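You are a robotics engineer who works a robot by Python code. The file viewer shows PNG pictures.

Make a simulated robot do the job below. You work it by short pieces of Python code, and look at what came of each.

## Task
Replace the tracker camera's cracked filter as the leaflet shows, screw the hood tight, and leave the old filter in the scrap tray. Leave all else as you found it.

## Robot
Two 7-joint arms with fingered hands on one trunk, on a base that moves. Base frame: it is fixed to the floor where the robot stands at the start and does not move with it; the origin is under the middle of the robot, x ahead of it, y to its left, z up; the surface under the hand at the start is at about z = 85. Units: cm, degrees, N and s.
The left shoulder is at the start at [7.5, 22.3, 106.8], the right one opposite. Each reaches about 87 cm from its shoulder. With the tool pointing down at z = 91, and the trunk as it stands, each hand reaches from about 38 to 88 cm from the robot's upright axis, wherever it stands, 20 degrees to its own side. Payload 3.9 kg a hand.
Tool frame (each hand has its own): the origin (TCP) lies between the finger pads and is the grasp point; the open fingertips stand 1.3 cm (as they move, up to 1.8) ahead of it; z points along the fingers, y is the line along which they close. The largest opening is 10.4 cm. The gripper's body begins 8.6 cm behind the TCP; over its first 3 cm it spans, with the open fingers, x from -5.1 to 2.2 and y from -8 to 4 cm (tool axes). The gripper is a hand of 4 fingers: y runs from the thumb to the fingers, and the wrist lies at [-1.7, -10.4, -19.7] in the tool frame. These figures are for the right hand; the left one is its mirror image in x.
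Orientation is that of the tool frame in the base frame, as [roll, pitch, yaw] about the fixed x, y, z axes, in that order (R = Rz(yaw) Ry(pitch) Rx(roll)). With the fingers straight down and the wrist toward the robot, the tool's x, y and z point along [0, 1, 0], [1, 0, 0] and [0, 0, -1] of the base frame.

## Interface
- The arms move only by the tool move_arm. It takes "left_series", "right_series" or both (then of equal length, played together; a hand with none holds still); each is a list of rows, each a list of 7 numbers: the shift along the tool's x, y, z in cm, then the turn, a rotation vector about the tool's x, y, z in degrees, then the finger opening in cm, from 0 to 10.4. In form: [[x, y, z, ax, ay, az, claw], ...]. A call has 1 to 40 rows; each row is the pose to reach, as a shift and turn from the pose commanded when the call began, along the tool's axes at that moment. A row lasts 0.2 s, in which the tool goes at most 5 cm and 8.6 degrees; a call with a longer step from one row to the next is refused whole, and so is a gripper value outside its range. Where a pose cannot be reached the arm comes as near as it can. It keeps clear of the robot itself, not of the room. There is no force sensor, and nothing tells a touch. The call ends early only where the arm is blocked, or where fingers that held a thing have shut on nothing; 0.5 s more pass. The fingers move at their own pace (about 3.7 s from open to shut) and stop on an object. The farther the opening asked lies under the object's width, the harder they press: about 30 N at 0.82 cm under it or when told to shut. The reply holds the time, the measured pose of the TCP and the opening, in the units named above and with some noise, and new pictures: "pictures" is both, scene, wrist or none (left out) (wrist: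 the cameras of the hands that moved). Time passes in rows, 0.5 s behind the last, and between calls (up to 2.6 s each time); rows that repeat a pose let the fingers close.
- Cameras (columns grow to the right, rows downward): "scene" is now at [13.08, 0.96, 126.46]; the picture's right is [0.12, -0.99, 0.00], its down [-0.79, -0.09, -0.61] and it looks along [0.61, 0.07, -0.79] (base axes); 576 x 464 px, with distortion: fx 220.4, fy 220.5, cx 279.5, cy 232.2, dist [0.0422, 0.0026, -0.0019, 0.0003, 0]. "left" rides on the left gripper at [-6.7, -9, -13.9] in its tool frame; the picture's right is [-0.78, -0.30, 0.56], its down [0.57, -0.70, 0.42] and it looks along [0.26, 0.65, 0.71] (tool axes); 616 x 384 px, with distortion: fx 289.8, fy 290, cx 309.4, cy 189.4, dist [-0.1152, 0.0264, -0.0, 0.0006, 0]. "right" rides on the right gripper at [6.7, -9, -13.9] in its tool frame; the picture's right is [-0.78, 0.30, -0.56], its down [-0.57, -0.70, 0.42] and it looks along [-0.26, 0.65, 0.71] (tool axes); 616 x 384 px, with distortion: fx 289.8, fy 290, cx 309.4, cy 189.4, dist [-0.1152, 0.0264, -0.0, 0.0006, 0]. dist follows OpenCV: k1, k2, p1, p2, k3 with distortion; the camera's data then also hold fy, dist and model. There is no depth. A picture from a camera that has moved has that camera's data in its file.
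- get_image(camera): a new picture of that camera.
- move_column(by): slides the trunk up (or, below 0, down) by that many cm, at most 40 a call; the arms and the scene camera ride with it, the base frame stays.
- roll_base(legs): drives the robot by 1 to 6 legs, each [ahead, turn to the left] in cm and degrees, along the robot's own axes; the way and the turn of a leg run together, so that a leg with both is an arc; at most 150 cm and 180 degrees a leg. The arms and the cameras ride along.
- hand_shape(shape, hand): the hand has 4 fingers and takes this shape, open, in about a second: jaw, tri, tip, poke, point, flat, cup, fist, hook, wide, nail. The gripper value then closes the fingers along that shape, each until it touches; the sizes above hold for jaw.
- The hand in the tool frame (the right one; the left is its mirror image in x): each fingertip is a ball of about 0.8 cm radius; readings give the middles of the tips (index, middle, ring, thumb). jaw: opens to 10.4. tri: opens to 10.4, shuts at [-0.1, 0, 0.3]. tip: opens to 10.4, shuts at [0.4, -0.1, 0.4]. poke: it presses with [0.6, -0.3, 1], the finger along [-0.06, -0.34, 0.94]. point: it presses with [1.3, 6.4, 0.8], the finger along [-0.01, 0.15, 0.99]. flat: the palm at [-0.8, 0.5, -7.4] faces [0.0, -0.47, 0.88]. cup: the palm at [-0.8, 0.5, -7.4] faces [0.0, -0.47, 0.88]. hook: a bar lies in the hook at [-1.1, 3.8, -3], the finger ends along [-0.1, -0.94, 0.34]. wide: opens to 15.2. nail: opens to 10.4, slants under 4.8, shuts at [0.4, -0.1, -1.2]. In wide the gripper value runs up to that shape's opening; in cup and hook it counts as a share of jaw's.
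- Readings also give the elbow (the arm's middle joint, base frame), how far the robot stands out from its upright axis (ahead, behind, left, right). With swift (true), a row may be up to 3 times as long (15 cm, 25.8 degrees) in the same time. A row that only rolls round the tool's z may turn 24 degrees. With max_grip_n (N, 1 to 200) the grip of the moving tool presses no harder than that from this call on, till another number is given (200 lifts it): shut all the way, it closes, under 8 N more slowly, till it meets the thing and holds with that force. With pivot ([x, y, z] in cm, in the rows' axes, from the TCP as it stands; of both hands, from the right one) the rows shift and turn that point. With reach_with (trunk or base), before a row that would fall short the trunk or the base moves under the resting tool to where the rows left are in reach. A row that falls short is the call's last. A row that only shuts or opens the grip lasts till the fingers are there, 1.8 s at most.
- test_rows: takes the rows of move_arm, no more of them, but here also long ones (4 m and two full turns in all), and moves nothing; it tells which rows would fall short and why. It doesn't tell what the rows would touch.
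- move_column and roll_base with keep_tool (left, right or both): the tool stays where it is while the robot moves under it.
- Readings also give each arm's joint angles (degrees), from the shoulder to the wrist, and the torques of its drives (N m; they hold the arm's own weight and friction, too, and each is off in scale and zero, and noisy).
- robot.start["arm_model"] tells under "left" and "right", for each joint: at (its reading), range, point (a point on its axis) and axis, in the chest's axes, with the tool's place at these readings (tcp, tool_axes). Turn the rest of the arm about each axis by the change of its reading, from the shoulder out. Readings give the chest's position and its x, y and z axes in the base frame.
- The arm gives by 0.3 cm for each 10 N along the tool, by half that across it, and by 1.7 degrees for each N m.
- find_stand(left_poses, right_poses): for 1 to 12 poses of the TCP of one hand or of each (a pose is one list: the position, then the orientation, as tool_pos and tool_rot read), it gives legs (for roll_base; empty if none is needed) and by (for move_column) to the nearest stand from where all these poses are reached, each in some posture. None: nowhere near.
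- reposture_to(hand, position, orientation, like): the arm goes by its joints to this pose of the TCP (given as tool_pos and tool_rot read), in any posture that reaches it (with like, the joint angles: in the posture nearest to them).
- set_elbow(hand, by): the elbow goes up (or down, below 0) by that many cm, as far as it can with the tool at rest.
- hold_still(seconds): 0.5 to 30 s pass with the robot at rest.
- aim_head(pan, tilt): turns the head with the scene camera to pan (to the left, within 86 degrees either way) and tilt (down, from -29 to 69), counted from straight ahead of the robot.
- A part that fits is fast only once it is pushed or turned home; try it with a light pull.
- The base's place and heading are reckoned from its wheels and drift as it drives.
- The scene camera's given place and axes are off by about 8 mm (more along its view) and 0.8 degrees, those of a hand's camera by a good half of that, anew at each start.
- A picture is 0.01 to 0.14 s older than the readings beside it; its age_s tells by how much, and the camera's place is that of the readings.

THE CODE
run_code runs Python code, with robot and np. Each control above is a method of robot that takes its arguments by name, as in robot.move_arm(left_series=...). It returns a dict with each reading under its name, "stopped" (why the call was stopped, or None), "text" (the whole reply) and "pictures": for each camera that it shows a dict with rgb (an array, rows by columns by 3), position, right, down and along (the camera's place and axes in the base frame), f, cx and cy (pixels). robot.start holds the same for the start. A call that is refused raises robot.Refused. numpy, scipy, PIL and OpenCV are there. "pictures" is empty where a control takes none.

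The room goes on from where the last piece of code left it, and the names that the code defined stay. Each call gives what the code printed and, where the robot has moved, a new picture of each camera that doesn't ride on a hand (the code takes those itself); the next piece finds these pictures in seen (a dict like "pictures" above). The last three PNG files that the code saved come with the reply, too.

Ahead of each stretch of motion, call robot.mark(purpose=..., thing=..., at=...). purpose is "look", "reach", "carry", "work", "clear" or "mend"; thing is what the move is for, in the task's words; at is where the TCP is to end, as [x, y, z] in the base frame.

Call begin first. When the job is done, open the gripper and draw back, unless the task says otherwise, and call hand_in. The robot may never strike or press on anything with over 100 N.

Request:
begin()

```text
The code runs in /workdir/runs/start0.
t: 0.0
left_tool_pos: [40.89, 44.75, 114.88]
left_tool_rot: [179.9, -0.1, 90.0]
left_gripper_width: 10.38
left_shape: jaw
left_fingertips: [[-1.15, 6.0, 0.37], [1.14, 5.98, 0.43], [3.54, 6.02, 0.0], [0.02, -5.98, 0.1]]
left_joint angles: [13.8, 79.8, 43.9, 116.9, 88.3, -112.6, 23.9]
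left_joint torques: [8.98, 11.14, 6.47, -0.81, -1.01, 0.61, -0.26]
left_elbow: [12.31, 50.79, 104.64]
right_tool_pos: [50.22, 9.01, 113.84]
right_tool_rot: [180.0, 0.1, 90.1]
right_gripper_width: 10.37
right_shape: jaw
right_fingertips: [[1.29, 5.96, 0.36], [-1.11, 6.04, 0.39], [-3.55, 5.83, 0.0], [-0.05, -5.99, 0.09]]
right_joint angles: [113.9, 37.7, -62.6, 80.8, -99.7, 97.9, -113.6]
right_joint torques: [14.57, 6.06, 8.53, -5.16, -0.14, -0.29, 0.06]
right_elbow: [33.76, -25.12, 123.91]
trunk travel left (down, up): [-52.1, 41.9]
robot x, y, heading: [0.01, -0.0, 0.1]
stands out: [58.1, 23.5, 57.8, 32.0]
chest position: [0.04, -0.11, 106.81]
chest axes: [[1.0, 0.0, -0.0002], [0.0, 1.0, -0.0002], [0.0002, 0.0002, 1.0]]
head pan, tilt: [6.6, 52.4]
at 0 s; pictures: scene
```

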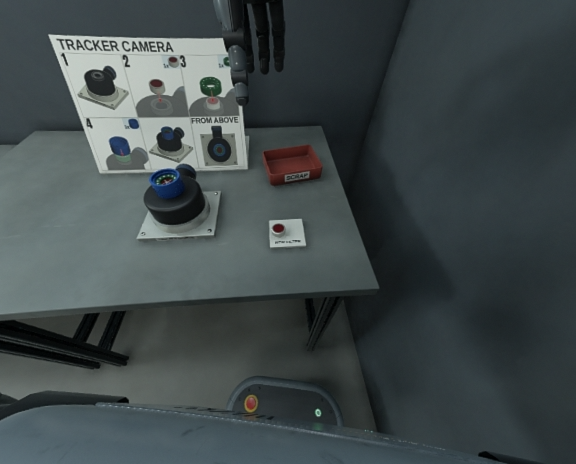

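```python
import numpy as np, cv2, json
from PIL import Image
print(robot.start.keys())
print(robot.start['arm_model'])
pics={}
for c in ['scene','left','right']:
    r=robot.get_image(camera=c)
    p=r['pictures'][c]; pics[c]=p
    print(c,{k:v for k,v in p.items() if k!='rgb'})
def save(rgb,name,box=None,s=1):
    im=Image.fromarray(np.asarray(rgb).astype(np.uint8))
    if box: im=im.crop(box)
    if s!=1: im=im.resize((int(im.width*s),int(im.height*s)),Image.LANCZOS)
    im.save(name)
save(pics['scene']['rgb'],'s.png',(40,20,340,270),4)
save(pics['left']['rgb'],'l.png',None,2)
save(pics['right']['rgb'],'r.png',None,2)
```

```text
dict_keys(['stopped', 'text', 't', 'left_tool_pos', 'left_tool_rot', 'left_gripper_width', 'left_shape', 'left_fingertips', 'left_joint angles', 'left_joint torques', 'left_elbow', 'right_tool_pos', 'right_tool_rot', 'right_gripper_width', 'right_shape', 'right_fingertips', 'right_joint angles', 'right_joint torques', 'right_elbow', 'trunk travel left (down, up)', 'robot x, y, heading', 'stands out', 'chest position', 'chest axes', 'head pan, tilt', 'pictures', 'arm_model'])
{'left': {'at': [13.85, 79.8, 43.94, 116.86, 88.35, -112.63, 23.9], 'range': [[-66.0, 170.0], [-23.0, 147.0], [-147.0, 147.0], [2.0, 144.0], [-164.0, 164.0], [-115.0, 115.0], [-172.0, 172.0]], 'point': [[6.98, 15.34, 0.01], [7.48, 22.27, 0.07], [8.43, 30.77, -1.36], [12.3, 50.84, -2.2], [18.16, 49.47, 7.37], [30.41, 46.43, 27.76], [33.72, 46.43, 23.37]], 'axis': [[0.0, -0.9553, -0.2957], [0.9709, -0.0708, 0.2288], [-0.1101, -0.9803, 0.1642], [0.8268, -0.182, -0.5322], [-0.4423, 0.374, -0.8151], [-0.3235, -0.9142, -0.244], [-0.6019, -0.0002, 0.7985]], 'slides': [False, False, False, False, False, False, False], 'tcp': [40.85, 44.76, 8.11], 'tool_axes': [[0.0, 1.0, 0.0002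], [1.0, 0.0, 0.0002], [0.0002, 0.0002, -1.0]]}, 'right': {'at': [113.88, 37.74, -62.58, 80.81, -99.71, 97.88, -113.6], 'range': [[-66.0, 170.0], [-23.0, 147.0], [-147.0, 147.0], [2.0, 144.0], [-164.0, 164.0], [-115.0, 115.0], [-172.0, 172.0]], 'point': [[6.98, -15.37, 0.01], [8.86, -21.47, 2.76], [16.29, -23.41, 6.8], [33.91, -25.08, 17.06], [38.93, -16.3, 22.1], [39.85, 7.21, 26.78], [43.16, 7.21, 22.38]], 'axis': [[0.0, -0.9554, 0.2954], [0.405, -0.2701, -0.8735], [0.8561, -0.2234, 0.466], [-0.5073, -0.1917, 0.8402], [0.2339, 0.9077, 0.3483], [-0.7319, 0.4002, -0.5515], [0.6019, 0.0003, -0.7986]], 'slides': [False, False, False, False, False, False, False], 'tcp': [50.29, 8.89, 7.12], 'tool_axes': [[-0.0002, 1.0, 0.0002], [1.0, 0.0002, 0.0], [0.0, 0.0002, -1.0]]}}
scene {'position': array([ 13.08,   0.96, 126.46]), 'right': array([ 1.154e-01, -9.933e-01,  2.000e-04]), 'down': array([-0.7869, -0.0915, -0.6102]), 'along': array([ 0.6062,  0.0703, -0.7922]), 'f': 220.4, 'cx': 279.5, 'cy': 232.2, 'fy': 220.5, 'dist': array([ 0.0422,  0.0026, -0.0019,  0.0003,  0.    ]), 'model': 'radial', 'age_s': 0.123}
left {'position': array([ 31.96,  38.09, 128.8 ]), 'right': array([-0.2944, -0.7757, -0.5582]), 'down': array([-0.7015,  0.572 , -0.4251]), 'along': array([ 0.6491,  0.2664, -0.7126]), 'f': 289.8, 'cx': 309.4, 'cy': 189.4, 'fy': 290.0, 'dist': array([-0.1152,  0.0264, -0.    ,  0.0006,  0.    ]), 'model': 'radial', 'age_s': 0.113}
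right {'position': array([ 41.38,  15.51, 127.82]), 'right': array([ 0.297 , -0.7762,  0.5562]), 'down': array([-0.7014, -0.5726, -0.4245]), 'along': array([ 0.648 , -0.264 , -0.7144]), 'f': 289.8, 'cx': 309.4, 'cy': 189.4, 'fy': 290.0, 'dist': array([-0.1152,  0.0264, -0.    ,  0.0006,  0.    ]), 'model': 'radial', 'age_s': 0.104}
at 0 s; pictures: s.png, l.png, r.png
```

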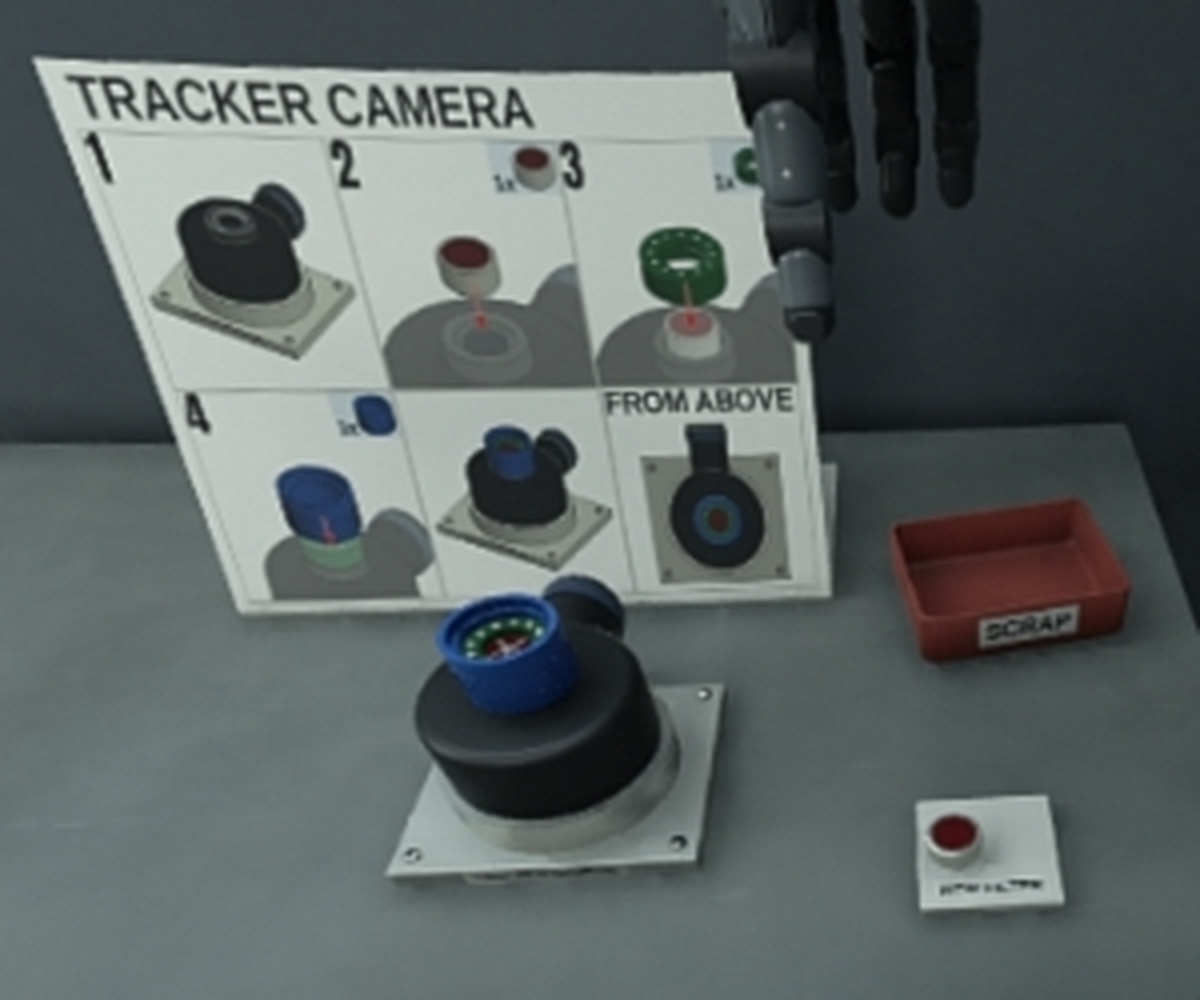

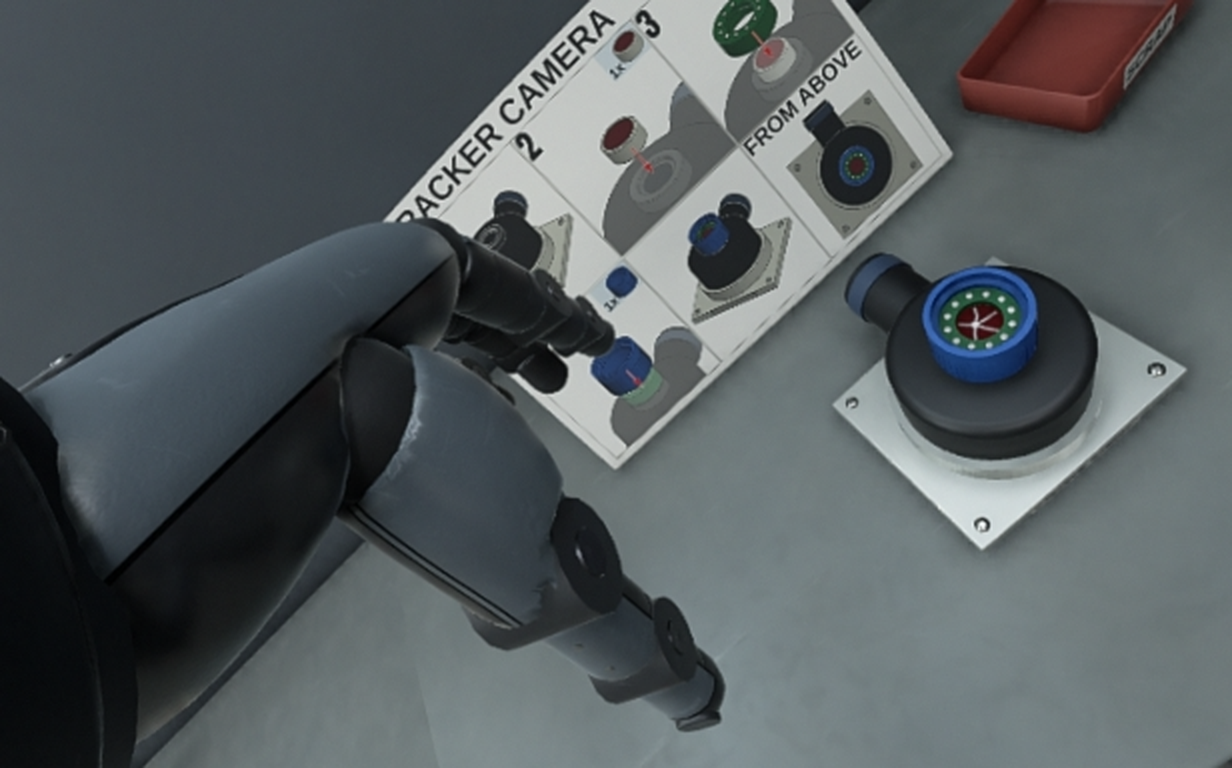

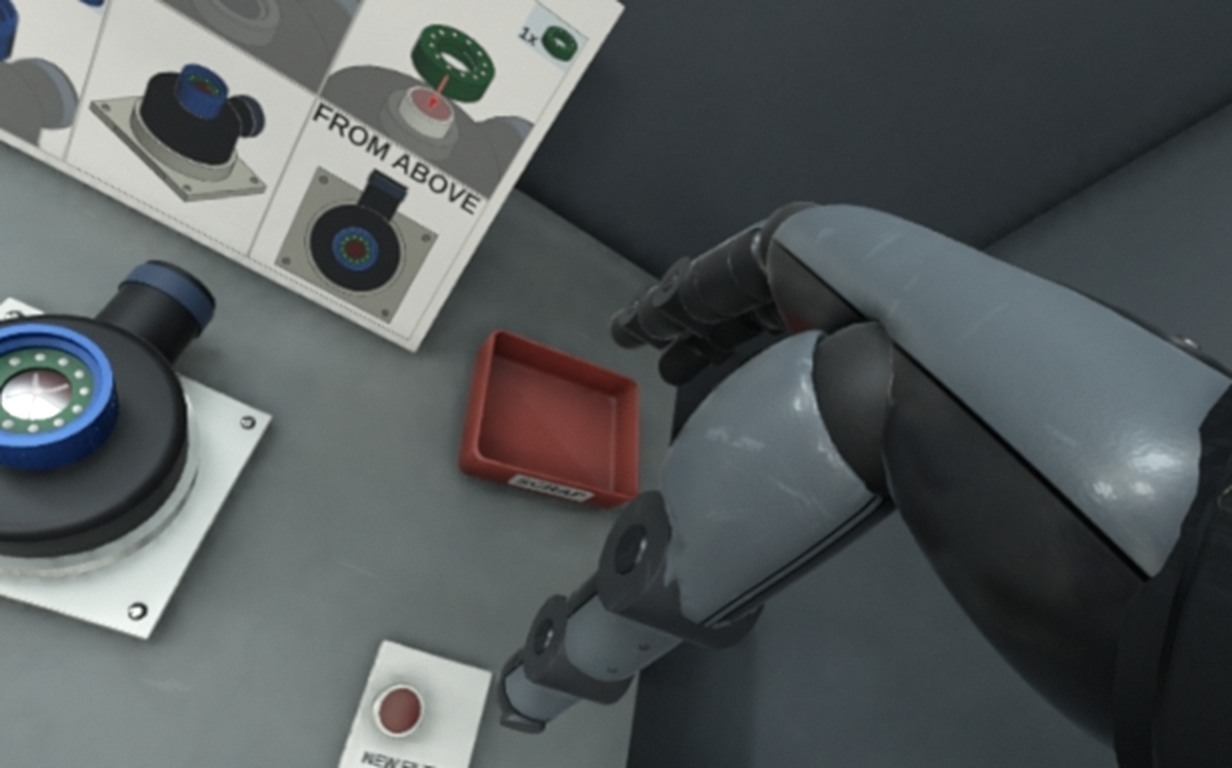

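```python
def grab(c,n=6):
    acc=[];
    for i in range(n):
        p=robot.get_image(camera=c)['pictures'][c]; acc.append(p)
    q=dict(acc[-1]); q['rgb']=np.mean([a['rgb'].astype(float) for a in acc],0)
    for k in ['position','right','down','along']:
        q[k]=np.mean([a[k] for a in acc],0)
    return q
P0={c:grab(c,8) for c in ['scene','left','right']}
save(P0['left']['rgb'],'l.png',(400,110,610,290),6)
save(P0['left']['rgb'],'l2.png',(230,0,490,240),5)
save(P0['right']['rgb'],'r.png',(0,0,320,330),4)
```

```text
at 0 s; pictures: l.png, l2.png, r.png
```

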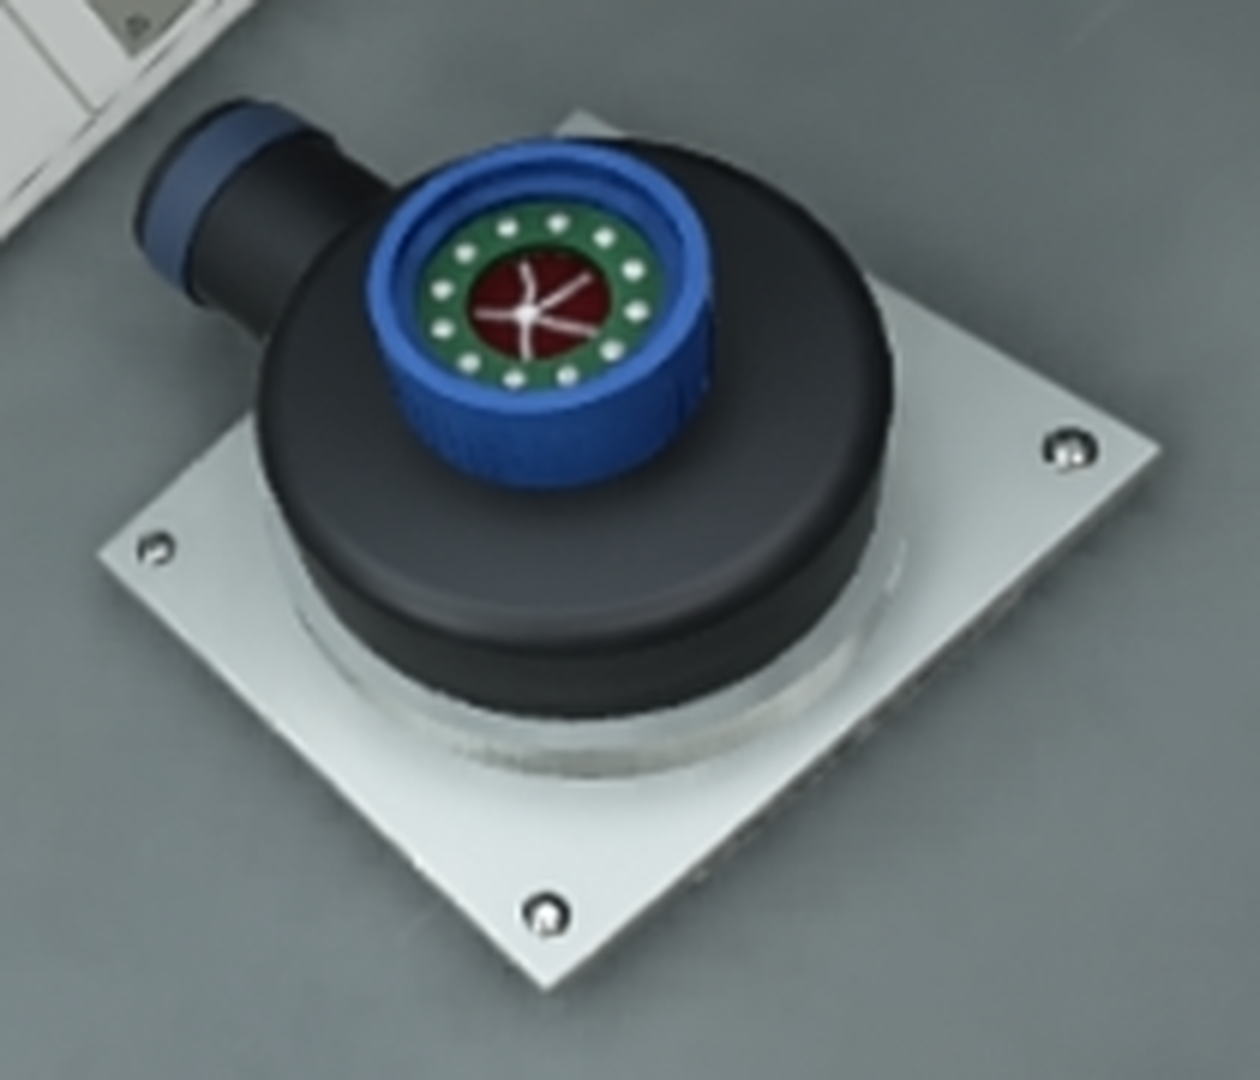

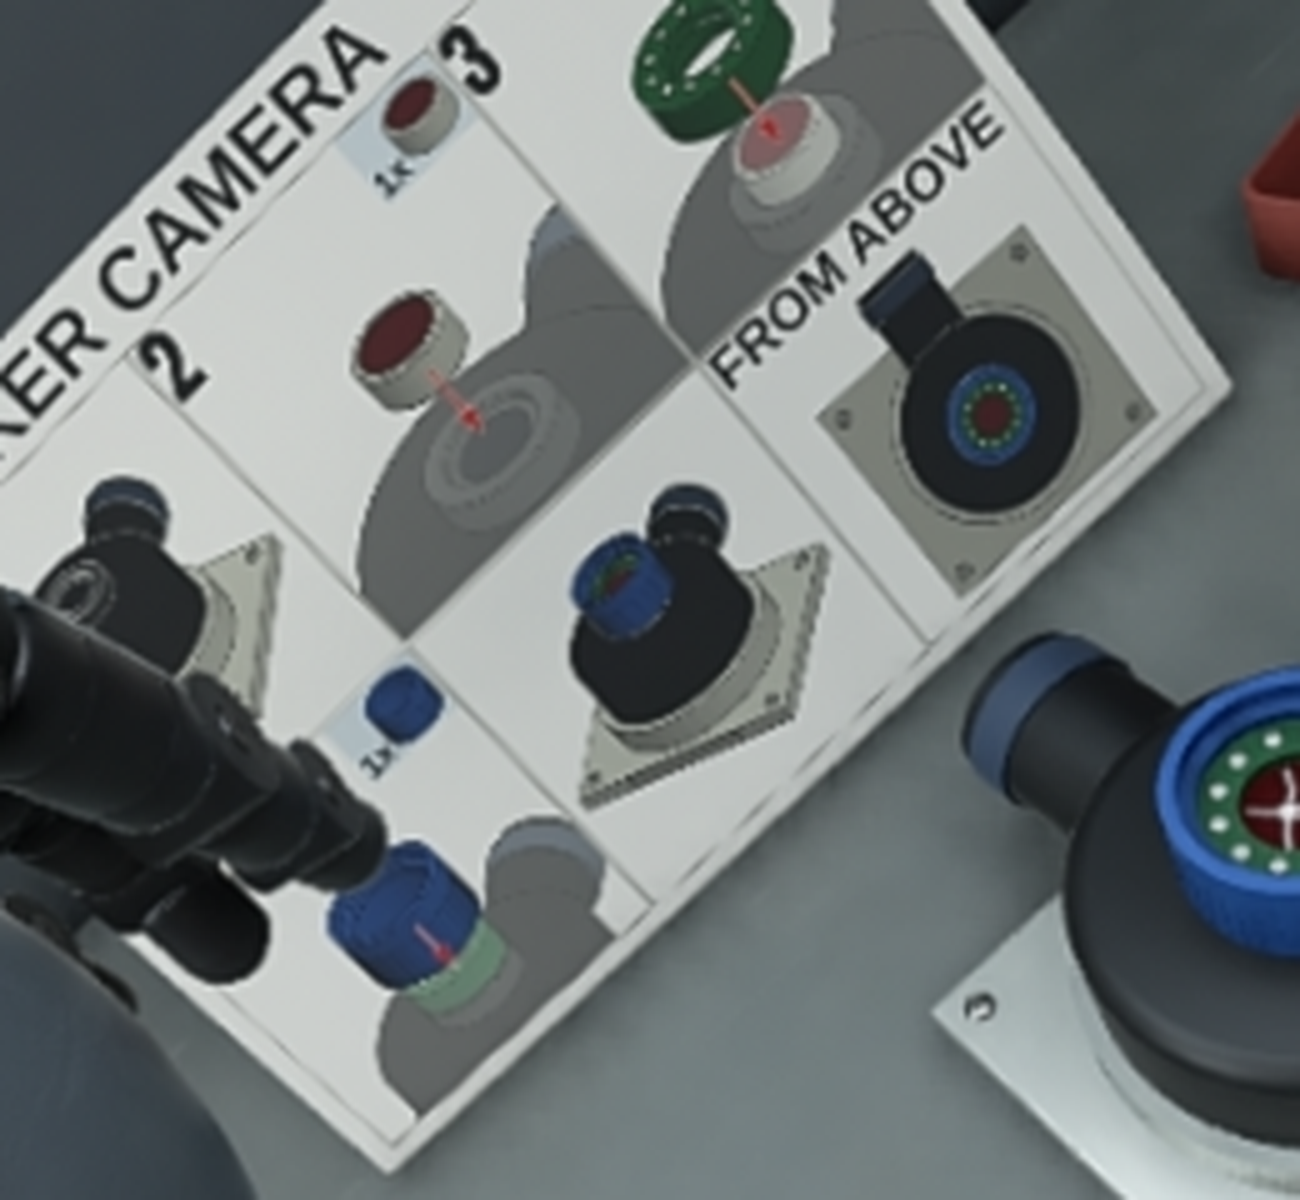

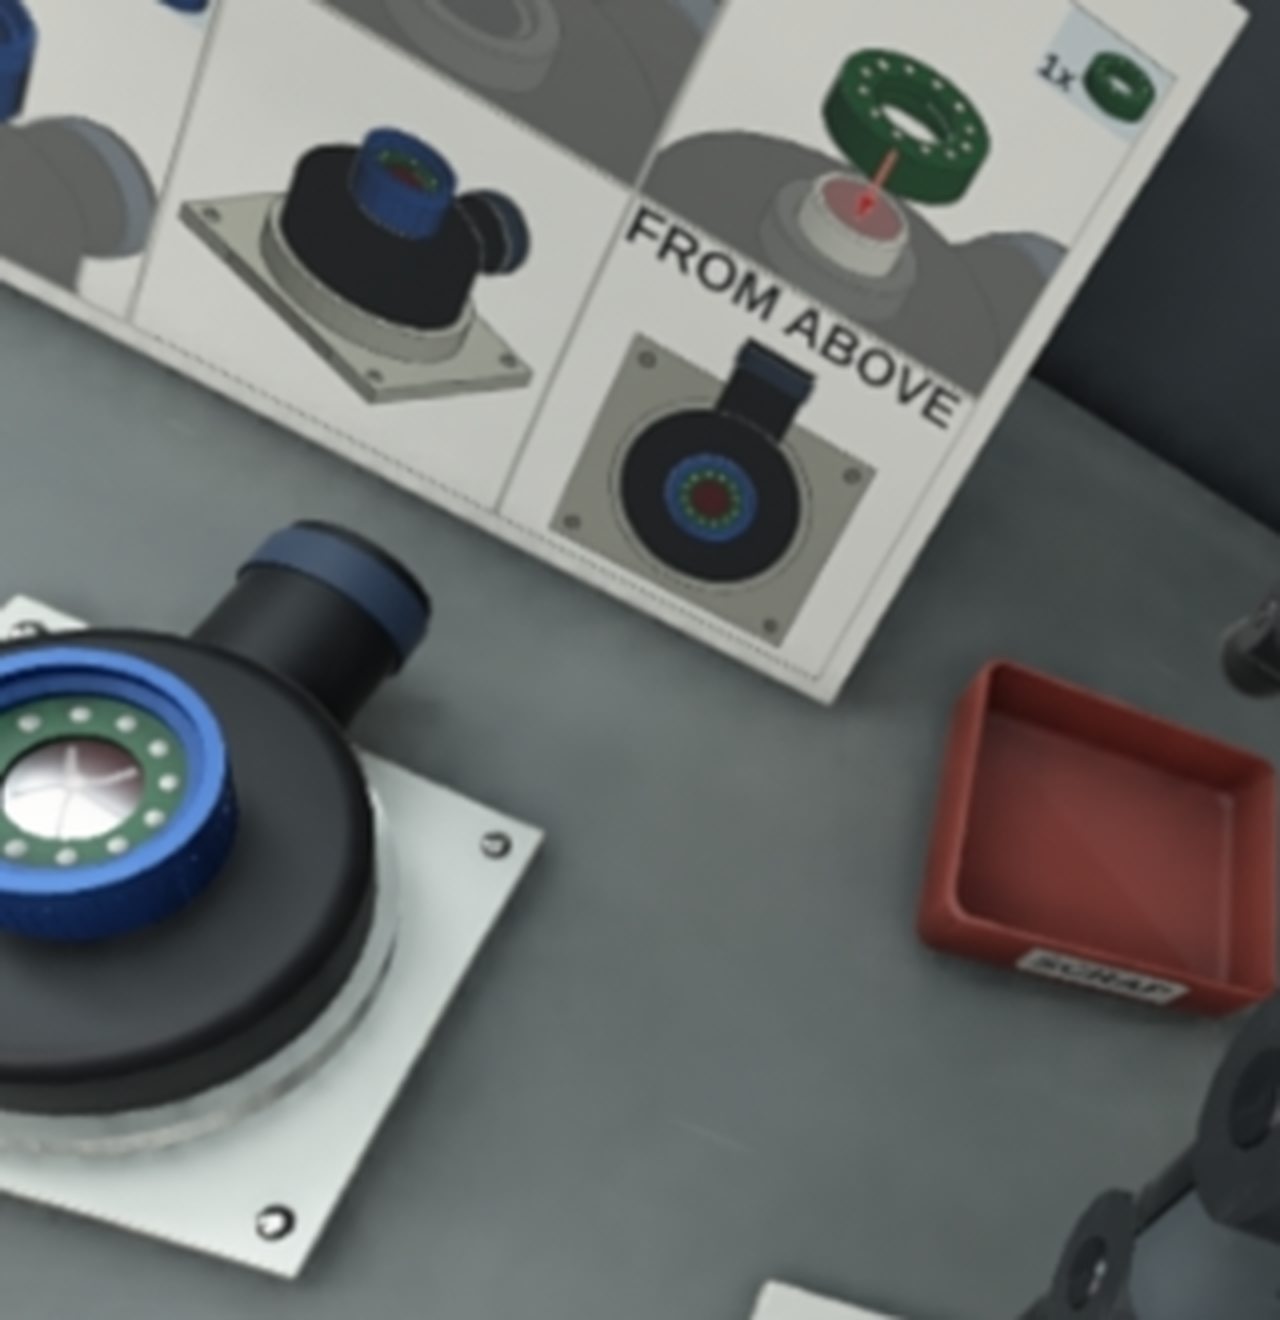

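```python
from scipy.spatial.transform import Rotation as Rot
from scipy.optimize import least_squares
def K(p): return np.array([[p['f'],0,p['cx']],[0,p.get('fy',p['f']),p['cy']],[0,0,1.]])
def Rc(p):
    M=np.array([p['right'],p['down'],p['along']],float).T
    u,s,vt=np.linalg.svd(M); return u@vt
def ray(p,uv):
    uv=np.array(uv,float).reshape(-1,1,2)
    n=cv2.undistortPointsIter(uv,K(p),np.array(p['dist'],float),None,None,(cv2.TERM_CRITERIA_COUNT|cv2.TERM_CRITERIA_EPS,50,1e-9)).reshape(-1,2)
    d=np.c_[n,np.ones(len(n))]@Rc(p).T
    return d/np.linalg.norm(d,axis=1)[:,None]
def proj(p,X):
    X=np.array(X,float).reshape(-1,3)
    c=(X-np.array(p['position']))@Rc(p)
    uv,_=cv2.projectPoints(c.reshape(-1,1,3),np.zeros(3),np.zeros(3),K(p),np.array(p['dist'],float))
    return uv.reshape(-1,2)
def onz(p,uv,z):
    d=ray(p,uv); o=np.array(p['position'])
    t=(z-o[2])/d[:,2]
    return (o+d*t[:,None]).squeeze()
def tri(obs):
    A=np.zeros((3,3));b=np.zeros(3)
    for p,uv in obs:
        d=ray(p,uv)[0];M=np.eye(3)-np.outer(d,d);A+=M;b+=M@np.array(p['position'])
    X=np.linalg.solve(A,b)
    res=[np.round(proj(p,X)[0]-np.array(uv),1).tolist() for p,uv in obs]
    return X.round(2),res
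def cp(box,s,uv): # crop px -> image px
    return (box[0]+(uv[0]+.5)/s-.5, box[1]+(uv[1]+.5)/s-.5)
S,L,R=P0['scene'],P0['left'],P0['right']
sl=lambda u,v:(L,cp((400,110),6,(u,v)))
sr=lambda u,v:(R,cp((0,0),4,(u,v)))
ss=lambda u,v:(S,cp((40,20),4,(u,v)))
print('screw near right',tri([sl(1070,449),sr(275,1222),ss(678,844)]))
print('screw near left',tri([sl(546,914),ss(411,855)]))
print('screw far right',tri([sr(496,845),ss(705,694)]))
print('corner near right',tri([sl(1163,448),sr(296,1278),ss(699,861)]))
print('corner far right',tri([sl(579,107),sr(546,831),ss(725,684)]))
print('corner far left',tri([sl(96,552),sr(16,594)]))
print('corner near left',tri([sl(546,992),ss(386,876)]))
print('crack',tri([sl(527,314),sr(72,783),ss(506,650)]))
print('leaflet corner',tri([(L,cp((230,0),5,(1232,385))),sr(831,704),ss(832,597)]))
print('new filter',tri([(R,(199.5,355)),ss(954,832)]))
save(S['rgb'],'s.png',(120,140,330,260),6)
save(R['rgb'],'r.png',(150,300,270,384),8)
```

```text
screw near right (array([43.37, 20.86, 86.23]), [[0.3, 6.9], [3.4, 1.9], [0.6, -3.2]])
screw near left (array([40.84, 35.12, 86.16]), [[1.4, 6.7], [2.7, -3.0]])
screw far right (array([56.55, 23.72, 84.6 ]), [[0.4, 0.1], [-0.2, 0.0]])
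corner near right (array([42.47, 19.48, 85.91]), [[0.5, 6.9], [4.0, 1.6], [0.3, -3.1]])
corner far right (array([57.23, 22.07, 86.15]), [[-0.2, 5.3], [2.4, 2.5], [0.2, -2.9]])
corner far left (array([53.71, 38.15, 88.52]), [[0.6, 0.4], [0.3, -0.9]])
corner near left (array([39.55, 36.07, 85.74]), [[1.4, 6.9], [2.9, -3.0]])
crack (array([48.35, 29.35, 95.58]), [[-0.1, 6.8], [2.8, 3.5], [0.7, -3.9]])
leaflet corner (array([68.57, 17.07, 85.41]), [[-0.0, 4.9], [1.5, 2.0], [0.3, -2.9]])
new filter (array([45.09,  5.06, 86.27]), [[0.6, -0.0], [-0.3, 0.1]])
at 0 s; pictures: s.png, r.png
```

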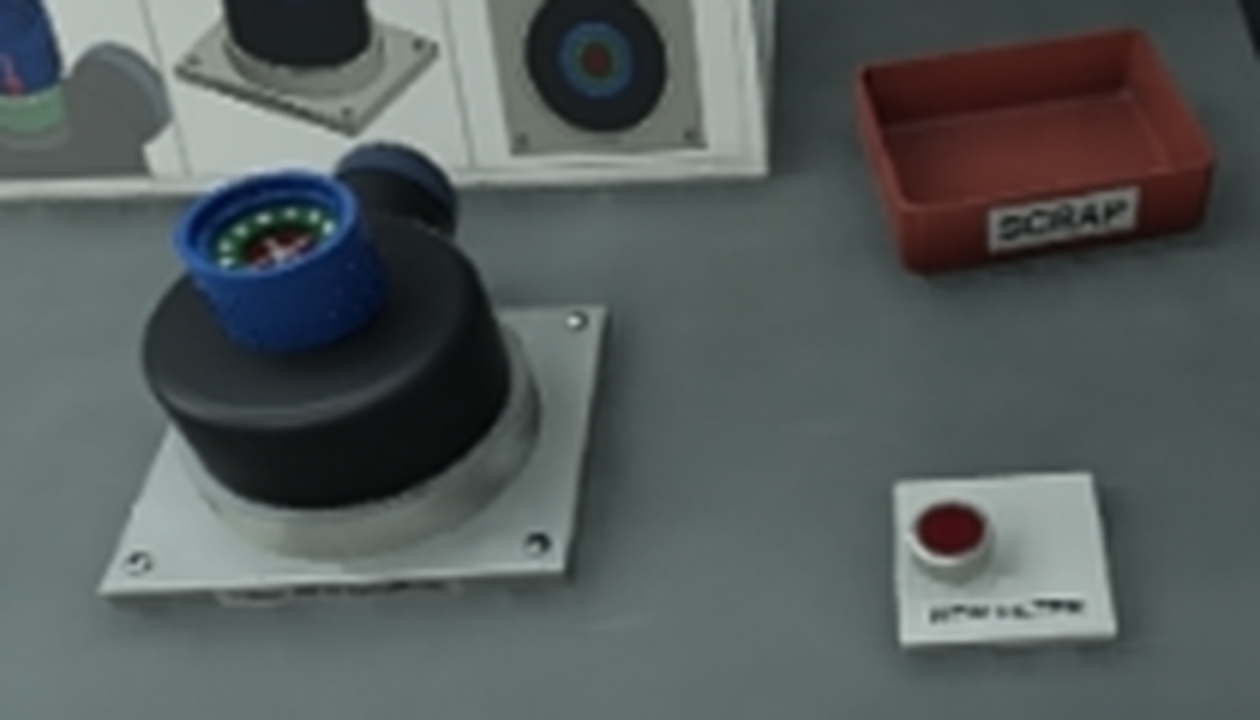

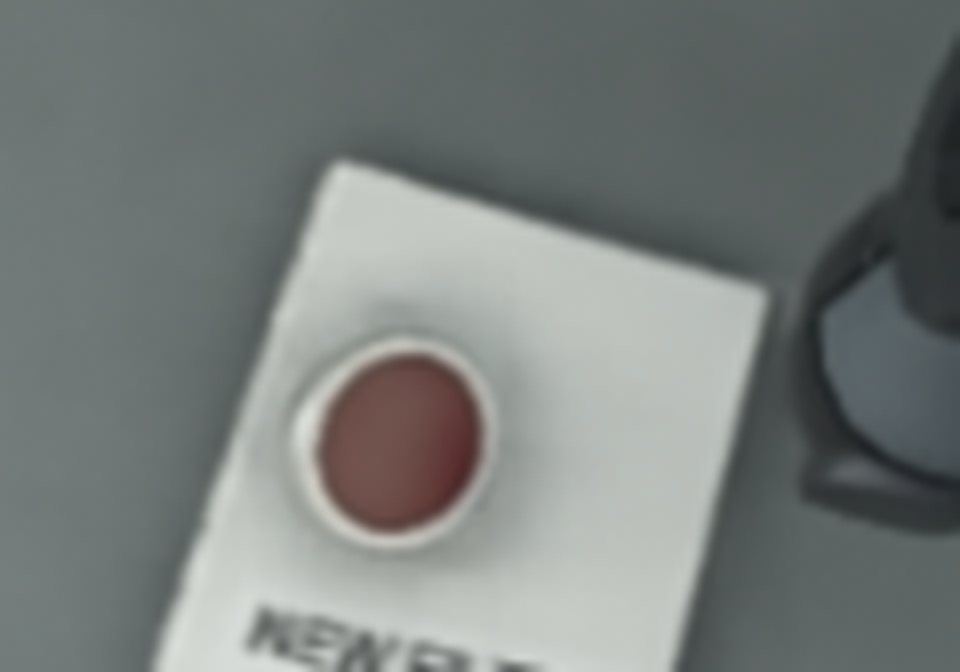

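```python
AM=robot.start['arm_model']
def fk(hand,q,chest=np.array([0.04,-0.11,106.81]),full=False):
    m=AM[hand]; Rr=np.eye(3); t=np.zeros(3); pts=[]
    for i in range(7):
        a=np.array(m['axis'][i]);a=a/np.linalg.norm(a);p=np.array(m['point'][i])
        pts.append(Rr@p+t+chest)
        Ri=Rot.from_rotvec(a*np.radians(q[i]-m['at'][i])).as_matrix()
        t=t+Rr@(p-Ri@p); Rr=Rr@Ri
    pos=Rr@np.array(m['tcp'])+t+chest; Rt=Rr@np.array(m['tool_axes']).T
    return (pos,Rt,pts) if full else (pos,Rt)
def Rrpy(r): return Rot.from_euler('xyz',r,degrees=True).as_matrix()
def Rdown(yaw): return Rrpy([180,0,yaw])
def ik(hand,pos,Rt,q0,chest=np.array([0.04,-0.11,106.81]),w=0.002,margin=2):
    rg=np.array(AM[hand]['range']); lo=rg[:,0]+margin; hi=rg[:,1]-margin
    q0=np.clip(q0,lo+1e-3,hi-1e-3)
    def f(q):
        p,Rq=fk(hand,q,chest)
        return np.r_[p-pos,np.degrees(Rot.from_matrix(Rq@Rt.T).as_rotvec())*0.3,w*(q-q0)]
    s=least_squares(f,q0,bounds=(lo,hi),max_nfev=60)
    return s.x,np.linalg.norm(s.fun[:6])
st=robot.start
for h in ['left','right']:
    print(fk(h,st[h+'_joint angles'])[0],st[h+'_tool_pos'])
for h in ['left','right']:
    q,e=ik(h,np.array([48.4,29.3,95.5]),Rdown(90),np.array(st[h+'_joint angles']))
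    for sgn in [1,-1]:
        qq=q.copy()
        for y in range(0,241,20):
            qq,e=ik(h,np.array([48.4,29.3,95.5]),Rdown(90+sgn*y),qq)
            print(h,90+sgn*y,qq.round(0),round(e,2),fk(h,qq,full=True)[2][3].round(0))
            if e>1: break
```

```text
[ 40.90595185  44.64892608 114.88162678] [40.89, 44.75, 114.88]
[ 50.31103302   8.79826386 113.91554288] [50.22, 9.01, 113.84]
left 90 [ 10.  69.   7. 139.  60. -91.  45.] 0.0 [13. 49. 98.]
left 110 [  17.   71.   -3.  140.   52. -101.   68.] 0.0 [16. 49. 99.]
left 130 [  28.   72.  -15.  139.   50. -113.   89.] 0.0 [ 19.  48. 101.]
left 150 [  53.   85.  -42.  137.   66. -113.  118.] 0.0 [ 20.  49. 110.]
left 170 [  86.   86.  -76.  132.   81. -113.  141.] 0.0 [ 22.  46. 116.]
left 190 [ 104.   81.  -94.  124.   96. -113.  159.] 0.0 [ 24.  44. 120.]
left 210 [ 131.   69. -126.  114.  116. -102.  170.] 0.0 [ 25.  38. 127.]
left 230 [ 140.   52. -145.  101.  139.  -94.  170.] 0.86 [ 26.  30. 131.]
left 250 [ 133.   50. -145.   87.  150. -102.  170.] 4.04 [ 29.  30. 129.]
left 90 [ 10.  69.   7. 139.  60. -91.  45.] 0.0 [13. 49. 98.]
left 70 [  9.  66.  12. 135.  71. -87.  22.] 0.0 [13. 49. 96.]
left 50 [ 12.  63.  14. 129.  84. -89.  -0.] 0.0 [14. 48. 95.]
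left 30 [ 18.  61.  13. 121.  95. -95. -20.] 0.0 [17. 47. 95.]
left 10 [  25.   59.    9.  113.  103. -104.  -37.] 0.0 [20. 46. 96.]
left -10 [  33.   58.    3.  105.  109. -113.  -53.] 0.0 [22. 45. 97.]
left -30 [  43.   68.  -14.   98.  122. -113.  -72.] 0.0 [ 23.  47. 103.]
left -50 [  63.   76.  -43.   94.  131. -113.  -95.] 0.0 [ 25.  46. 110.]
left -70 [  88.   77.  -76.   93.  136. -113. -118.] 0.0 [ 26.  44. 116.]
left -90 [ 105.   74.  -97.   94.  136. -113. -139.] 0.0 [ 27.  42. 120.]
left -110 [ 112.   71. -105.   99.  130. -113. -156.] 0.0 [ 27.  40. 122.]
left -130 [ 113.   72. -105.  107.  120. -113. -170.] 0.24 [ 27.  40. 122.]
left -150 [ 109.   76.  -99.  121.  108. -113. -170.] 3.62 [ 26.  42. 121.]
right 90 [ 112.   -3.  -73.   51. -111.   85. -102.] 0.0 [ 33.  -6. 116.]
right 110 [ 108.    4.  -71.   60. -110.   75. -118.] 0.0 [ 35. -10. 115.]
right 130 [ 102.    8.  -69.   63. -106.   67. -140.] 0.0 [ 36. -13. 114.]
right 150 [  96.    8.  -64.   61.  -99.   62. -167.] 0.0 [ 37. -14. 111.]
right 170 [ 102.   15.  -76.   70.  -90.   50. -170.] 4.37 [ 37. -16. 114.]
right 90 [ 112.   -3.  -73.   51. -111.   85. -102.] 0.0 [ 33.  -6. 116.]
right 70 [ 117.  -13.  -72.   35. -111.   95.  -91.] 0.0 [ 29.  -2. 116.]
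right 50 [125. -21. -92.  19. -85.  97. -80.] 1.07 [ 26.   1. 115.]
at 0 s; pictures: none, as the robot has not moved
```

```python
from scipy import ndimage as ndi
def corr(p,d):
    q=dict(p); Rm=Rc(p); q['position']=np.array(p['position'])+Rm@d[:3]
    R2=Rm@Rot.from_rotvec(np.radians(d[3:])).as_matrix()
    q['right'],q['down'],q['along']=R2[:,0],R2[:,1],R2[:,2]; return q
for c in P0: P0[c]['cam']=c
ss2=lambda u,v:(S,cp((120,140),6,(u,v)))
sr2=lambda u,v:(R,cp((150,300),8,(u,v)))
OBS={
'sNR':[sl(1070,449),sr(275,1222),ss2(538,545)],
'sNL':[sl(546,914),ss2(138,563)],
'sFR':[sr(496,845),ss2(577,321)],
'sFL':[sl(155,548),sr(28,634)],
'cNR':[sl(1165,448),sr(296,1279),ss2(567,571)],
'cFR':[sl(579,106),sr(546,831),ss2(608,305)],
'cFL':[sl(94,552),sr(16,593)],
'cNL':[sl(546,994),ss2(97,594)],
'crack':[sl(527,314),sr(72,783),ss2(280,256)],
'leafR':[(L,cp((230,0),5,(1234,385))),sr(831,705),ss2(769,177)],
'newf':[sr2(400,442),ss2(950,528)],
'cardFL':[sr2(337,155),ss2(893,481)],
'cardFR':[sr2(771,290),ss2(1092,473)],
'trayNL':[(L,(546,49)),sr(945,905),ss2(905,207)],
}
del OBS['trayNL']
def BA(OBS,extra=None,sig=0.4):
    names=list(OBS); cams=['scene','left','right']
    x0=np.r_[np.zeros(18),np.concatenate([tri(OBS[n])[0] for n in names])]
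    pri=np.r_[[.6,.6,.9,.6,.6,.6],[.35,.35,.5,.35,.35,.35],[.35,.35,.5,.35,.35,.35]]
    def f(x):
        D={c:x[6*i:6*i+6] for i,c in enumerate(cams)}; X={n:x[18+3*i:21+3*i] for i,n in enumerate(names)}
        r=[x[:18]/pri]; cache={}
        for n in names:
            for p,uv in OBS[n]:
                if id(p) not in cache: cache[id(p)]=corr(p,D[p['cam']])
                r.append((proj(cache[id(p)],X[n])[0]-uv)/sig)
        for grp in (['sNR','sNL','sFR','sFL'],['cNR','cNL','cFR','cFL'],['cardFL','cardFR']):
            z=np.array([X[n][2] for n in grp]); r.append((z-z.mean())/0.02)
        return np.concatenate(r)
    s=least_squares(f,x0,loss='soft_l1',f_scale=2)
    cov=np.linalg.inv(s.jac.T@s.jac); sd=np.sqrt(np.diag(cov))
    D={c:s.x[6*i:6*i+6] for i,c in enumerate(cams)}; X={n:s.x[18+3*i:21+3*i] for i,n in enumerate(names)}
    print('cost',s.cost,len(s.fun))
    for i,c in enumerate(cams): print(c,D[c].round(2),sd[6*i:6*i+6].round(2))
    for i,n in enumerate(names): print(n,X[n].round(2),sd[18+3*i:21+3*i].round(2),[np.round(proj(corr(p,D[p['cam']]),X[n])[0]-uv,1).tolist() for p,uv in OBS[n]])
    return D,X
D,X=BA(OBS)
a=np.array(L['rgb']);b=np.array(R['rgb'])[:,::-1]
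save(np.vstack([a[290:380,290:400],b[290:380,290:400]]),'t.png',None,7)
save(np.vstack([a[130:210,220:330],b[130:210,220:330]]),'t2.png',None,7)
```

```text
cost 5.39648398458272 90
scene [-0.08 -0.53  0.7   0.6   0.04  0.38] [0.43 0.44 0.43 0.34 0.37 0.27]
left [-0.13  0.2  -0.22 -0.4   0.15 -0.03] [0.31 0.3  0.35 0.28 0.29 0.24]
right [ 0.13  0.19  0.23 -0.08  0.36 -0.11] [0.29 0.27 0.37 0.25 0.32 0.25]
sNR [43.47 20.65 86.86] [0.4  0.29 0.83] [[0.0, -0.1], [-0.1, -0.0], [-0.0, -0.0]]
sNL [40.99 34.98 86.87] [0.38 0.35 0.83] [[-0.1, -0.0], [0.1, 0.1]]
sFR [55.82 22.75 86.87] [0.56 0.3  0.84] [[0.0, -0.0], [-0.0, 0.1]]
sFL [53.4  37.14 86.86] [0.53 0.39 0.83] [[-0.1, -0.1], [-0.1, 0.1]]
cNR [42.53 19.32 86.65] [0.39 0.29 0.84] [[0.1, -0.1], [-0.1, -0.1], [-0.1, -0.0]]
cFR [57.22 21.85 86.65] [0.58 0.3  0.84] [[-0.1, -0.1], [0.1, 0.1], [-0.2, 0.1]]
cFL [54.32 38.47 86.65] [0.54 0.41 0.84] [[0.0, 0.2], [0.1, -0.0]]
cNL [39.63 35.95 86.65] [0.37 0.36 0.84] [[-0.0, 0.0], [0.0, 0.0]]
crack [48.52 29.06 95.81] [0.43 0.29 0.67] [[-0.1, 0.1], [-0.0, 0.1], [0.2, -0.3]]
leafR [68.49 16.84 85.81] [0.8  0.34 0.92] [[0.1, 0.2], [0.0, -0.1], [0.1, -0.3]]
newf [45.02  5.08 88.04] [0.41 0.43 0.8 ] [[0.1, 0.0], [-0.1, 0.0]]
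cardFL [48.5   7.74 86.45] [0.45 0.4  0.83] [[-0.1, -0.0], [0.1, 0.0]]
cardFR [49.78 -0.09 86.45] [0.47 0.51 0.83] [[0.1, 0.0], [-0.2, -0.0]]
at 0 s; pictures: t.png, t2.png
```

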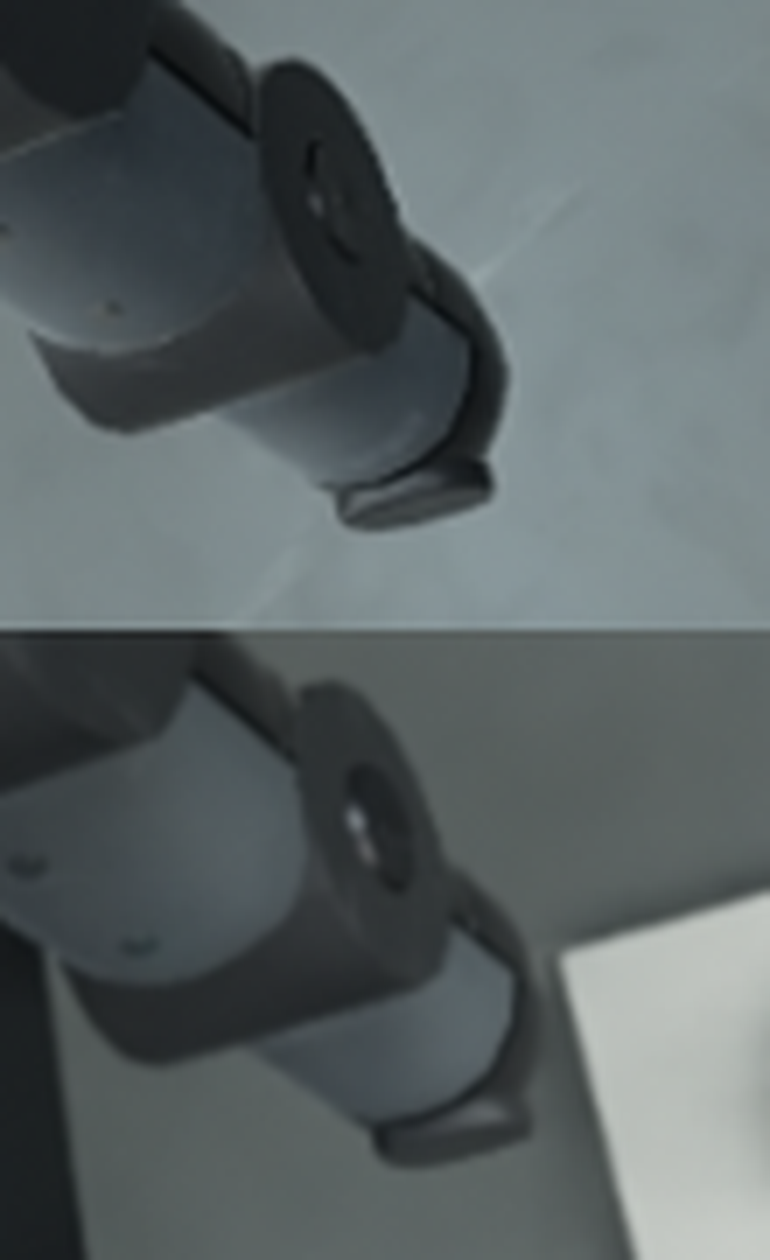

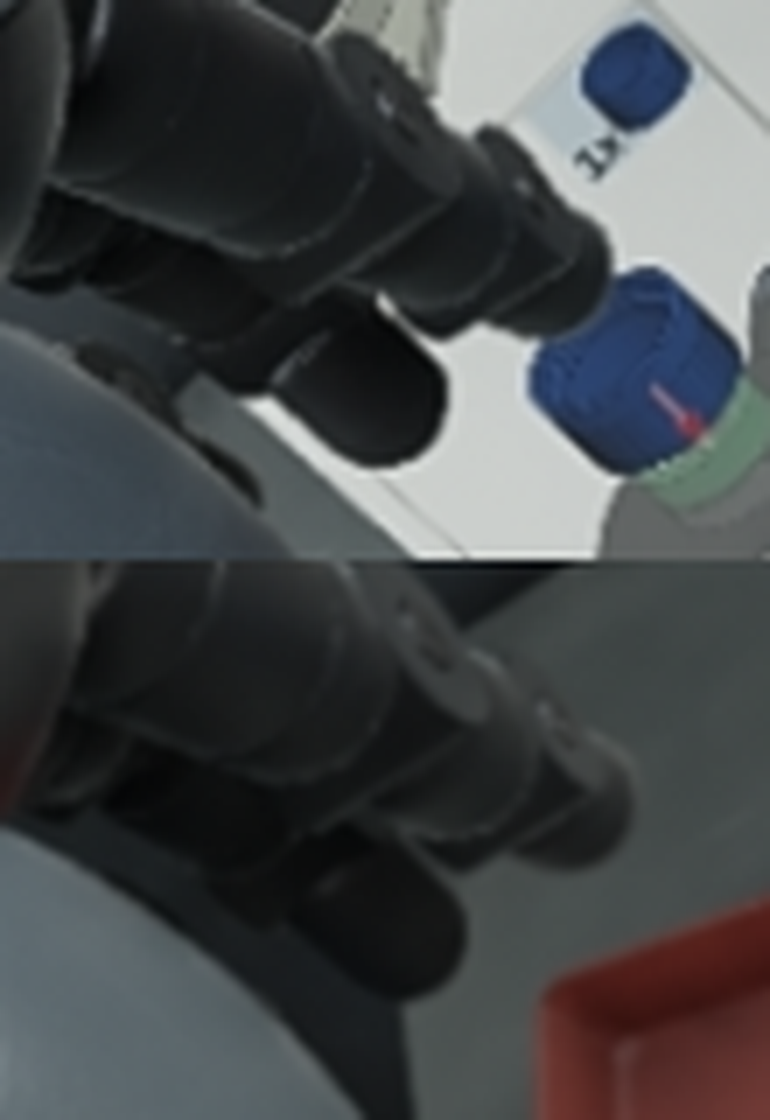

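```python
def C(p): return corr(p,D[p['cam']])
def circ(c,r,z,n=90):
    t=np.linspace(0,2*np.pi,n); return np.c_[c[0]+r*np.cos(t),c[1]+r*np.sin(t),np.full(n,z)]
def overlay(p,curves,name,box,s,pts=None,gamma=1,raw=False):
    a=np.asarray(p['rgb'],float); a=255*(a/255)**gamma
    im=Image.fromarray(a.clip(0,255).astype(np.uint8)).crop(box); im=np.array(im.resize((int(im.width*s),int(im.height*s)),Image.BICUBIC))
    q=p if raw else C(p)
    cols=[(255,255,0),(255,0,255),(0,255,255),(255,128,0),(255,0,0),(0,255,0)]
    for i,cu in enumerate(curves):
        uv=(proj(q,cu)-box[:2]+.5)*s-.5
        for u in uv: cv2.circle(im,(int(round(u[0])),int(round(u[1]))),1,cols[i%6],-1)
    if pts is not None:
        for u in (proj(q,pts)-box[:2]+.5)*s-.5: cv2.drawMarker(im,(int(round(u[0])),int(round(u[1]))),(255,0,0),cv2.MARKER_CROSS,12)
    if name: Image.fromarray(im).save(name)
    return im
def fitcirc(obs,x0,fix=None):
    def f(x):
        r=[]
        for p,uv in obs:
            w=np.atleast_2d(onz(C(p),uv,x[2])); r+=list(np.hypot(w[:,0]-x[0],w[:,1]-x[1])-x[3])
        if fix: r+=[(x[i]-v)*100 for i,v in fix.items()]
        return r
    s=least_squares(f,x0); return s.x.round(2),np.round(np.std(s.fun),3)
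ctr=np.mean([X[n] for n in ['cNR','cNL','cFR','cFL']],0);print(ctr)
hood=[sl(366,295),sl(420,178),sl(560,138),sl(670,180),sl(712,265),sl(660,365),sl(520,414),sl(410,375),sr(70,647),sr(180,682),sr(228,770),sr(180,855),sr(50,893),ss2(177,238),ss2(220,186),ss2(290,170),ss2(356,205)]
print('hood top',fitcirc(hood,[48.4,29,97,2.8]))
leds=[sl(558,222),sl(604,237),sl(633,270),sl(636,311),sl(612,350),sl(567,375),sl(514,379),sl(469,362),sl(442,329),sl(441,289),sl(465,253),sl(508,228),sr(29,723),sr(80,714),sr(126,723),sr(158,748),sr(168,781),sr(154,817),sr(117,845),sr(66,857),sr(15,849)]
print('leds',fitcirc(leds,[48.4,29,96,1.8]))
print('hood bottom',fitcirc([sl(440,455),sl(540,491),sl(650,455),sr(70,941),sr(170,908),ss2(290,351),ss2(240,338),ss2(360,325)],[48.4,29,93,2.8],{0:48.45,1:28.92,3:2.75}))
Sc=C(S)
print('leaflet bottom left',tri([(C(L),cp((230,0),5,(388,1176))),(Sc,cp((40,20),4,(238,613)))]))
print('leaflet 2',tri([(C(L),cp((230,0),5,(130,352))),(Sc,cp((40,20),4,(327,137)))]))
print('tray',[onz(Sc,cp((120,140),6,uv),88.5).round(1) for uv in [(858,70),(1138,30),(1214,157),(905,207)]])
print('tray',tri([(C(R),cp((0,0),4,(992,660))),(Sc,cp((120,140),6,(860,72)))]))
print('table',[onz(Sc,uv,85.5).round(1) for uv in [(379,289),(321,126),(34,131),(0,314)]])
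c=(48.45,28.92)
cur=[circ(c,2.75,97.5),circ(c,2.75,93.8),circ(c,5.8,93.0)]
overlay(L,cur,'l.png',(400,110,610,290),5);overlay(S,cur,'s.png',(120,140,240,260),8);
```

```text
[48.42574098 28.89720711 86.64961335]
hood top (array([48.44, 28.83, 97.27,  2.94]), np.float64(0.061))
leds (array([48.43, 28.86, 96.25,  1.74]), np.float64(0.011))
hood bottom (array([48.45, 28.92, 93.83,  2.75]), np.float64(0.084))
leaflet bottom left (array([61.36, 58.42, 85.76]), [[0.0, 0.0], [0.0, -0.0]])
leaflet 2 (array([ 77.06,  46.26, 109.18]), [[0.1, 0.2], [-0.0, -0.2]])
tray [array([73.9, 13.1, 88.5]), array([79. , -0.9, 88.5]), array([68.4, -4.8, 88.5]), array([63.2,  9.2, 88.5])]
tray (array([72.57, 12.65, 89.25]), [[-0.3, -0.0], [0.1, -0.1]])
table [array([ 33.9, -15.9,  85.5]), array([97.1, -5. , 85.5]), array([79.9, 92.1, 85.5]), array([22.5, 50.9, 85.5])]
at 0 s; pictures: l.png, s.png
```

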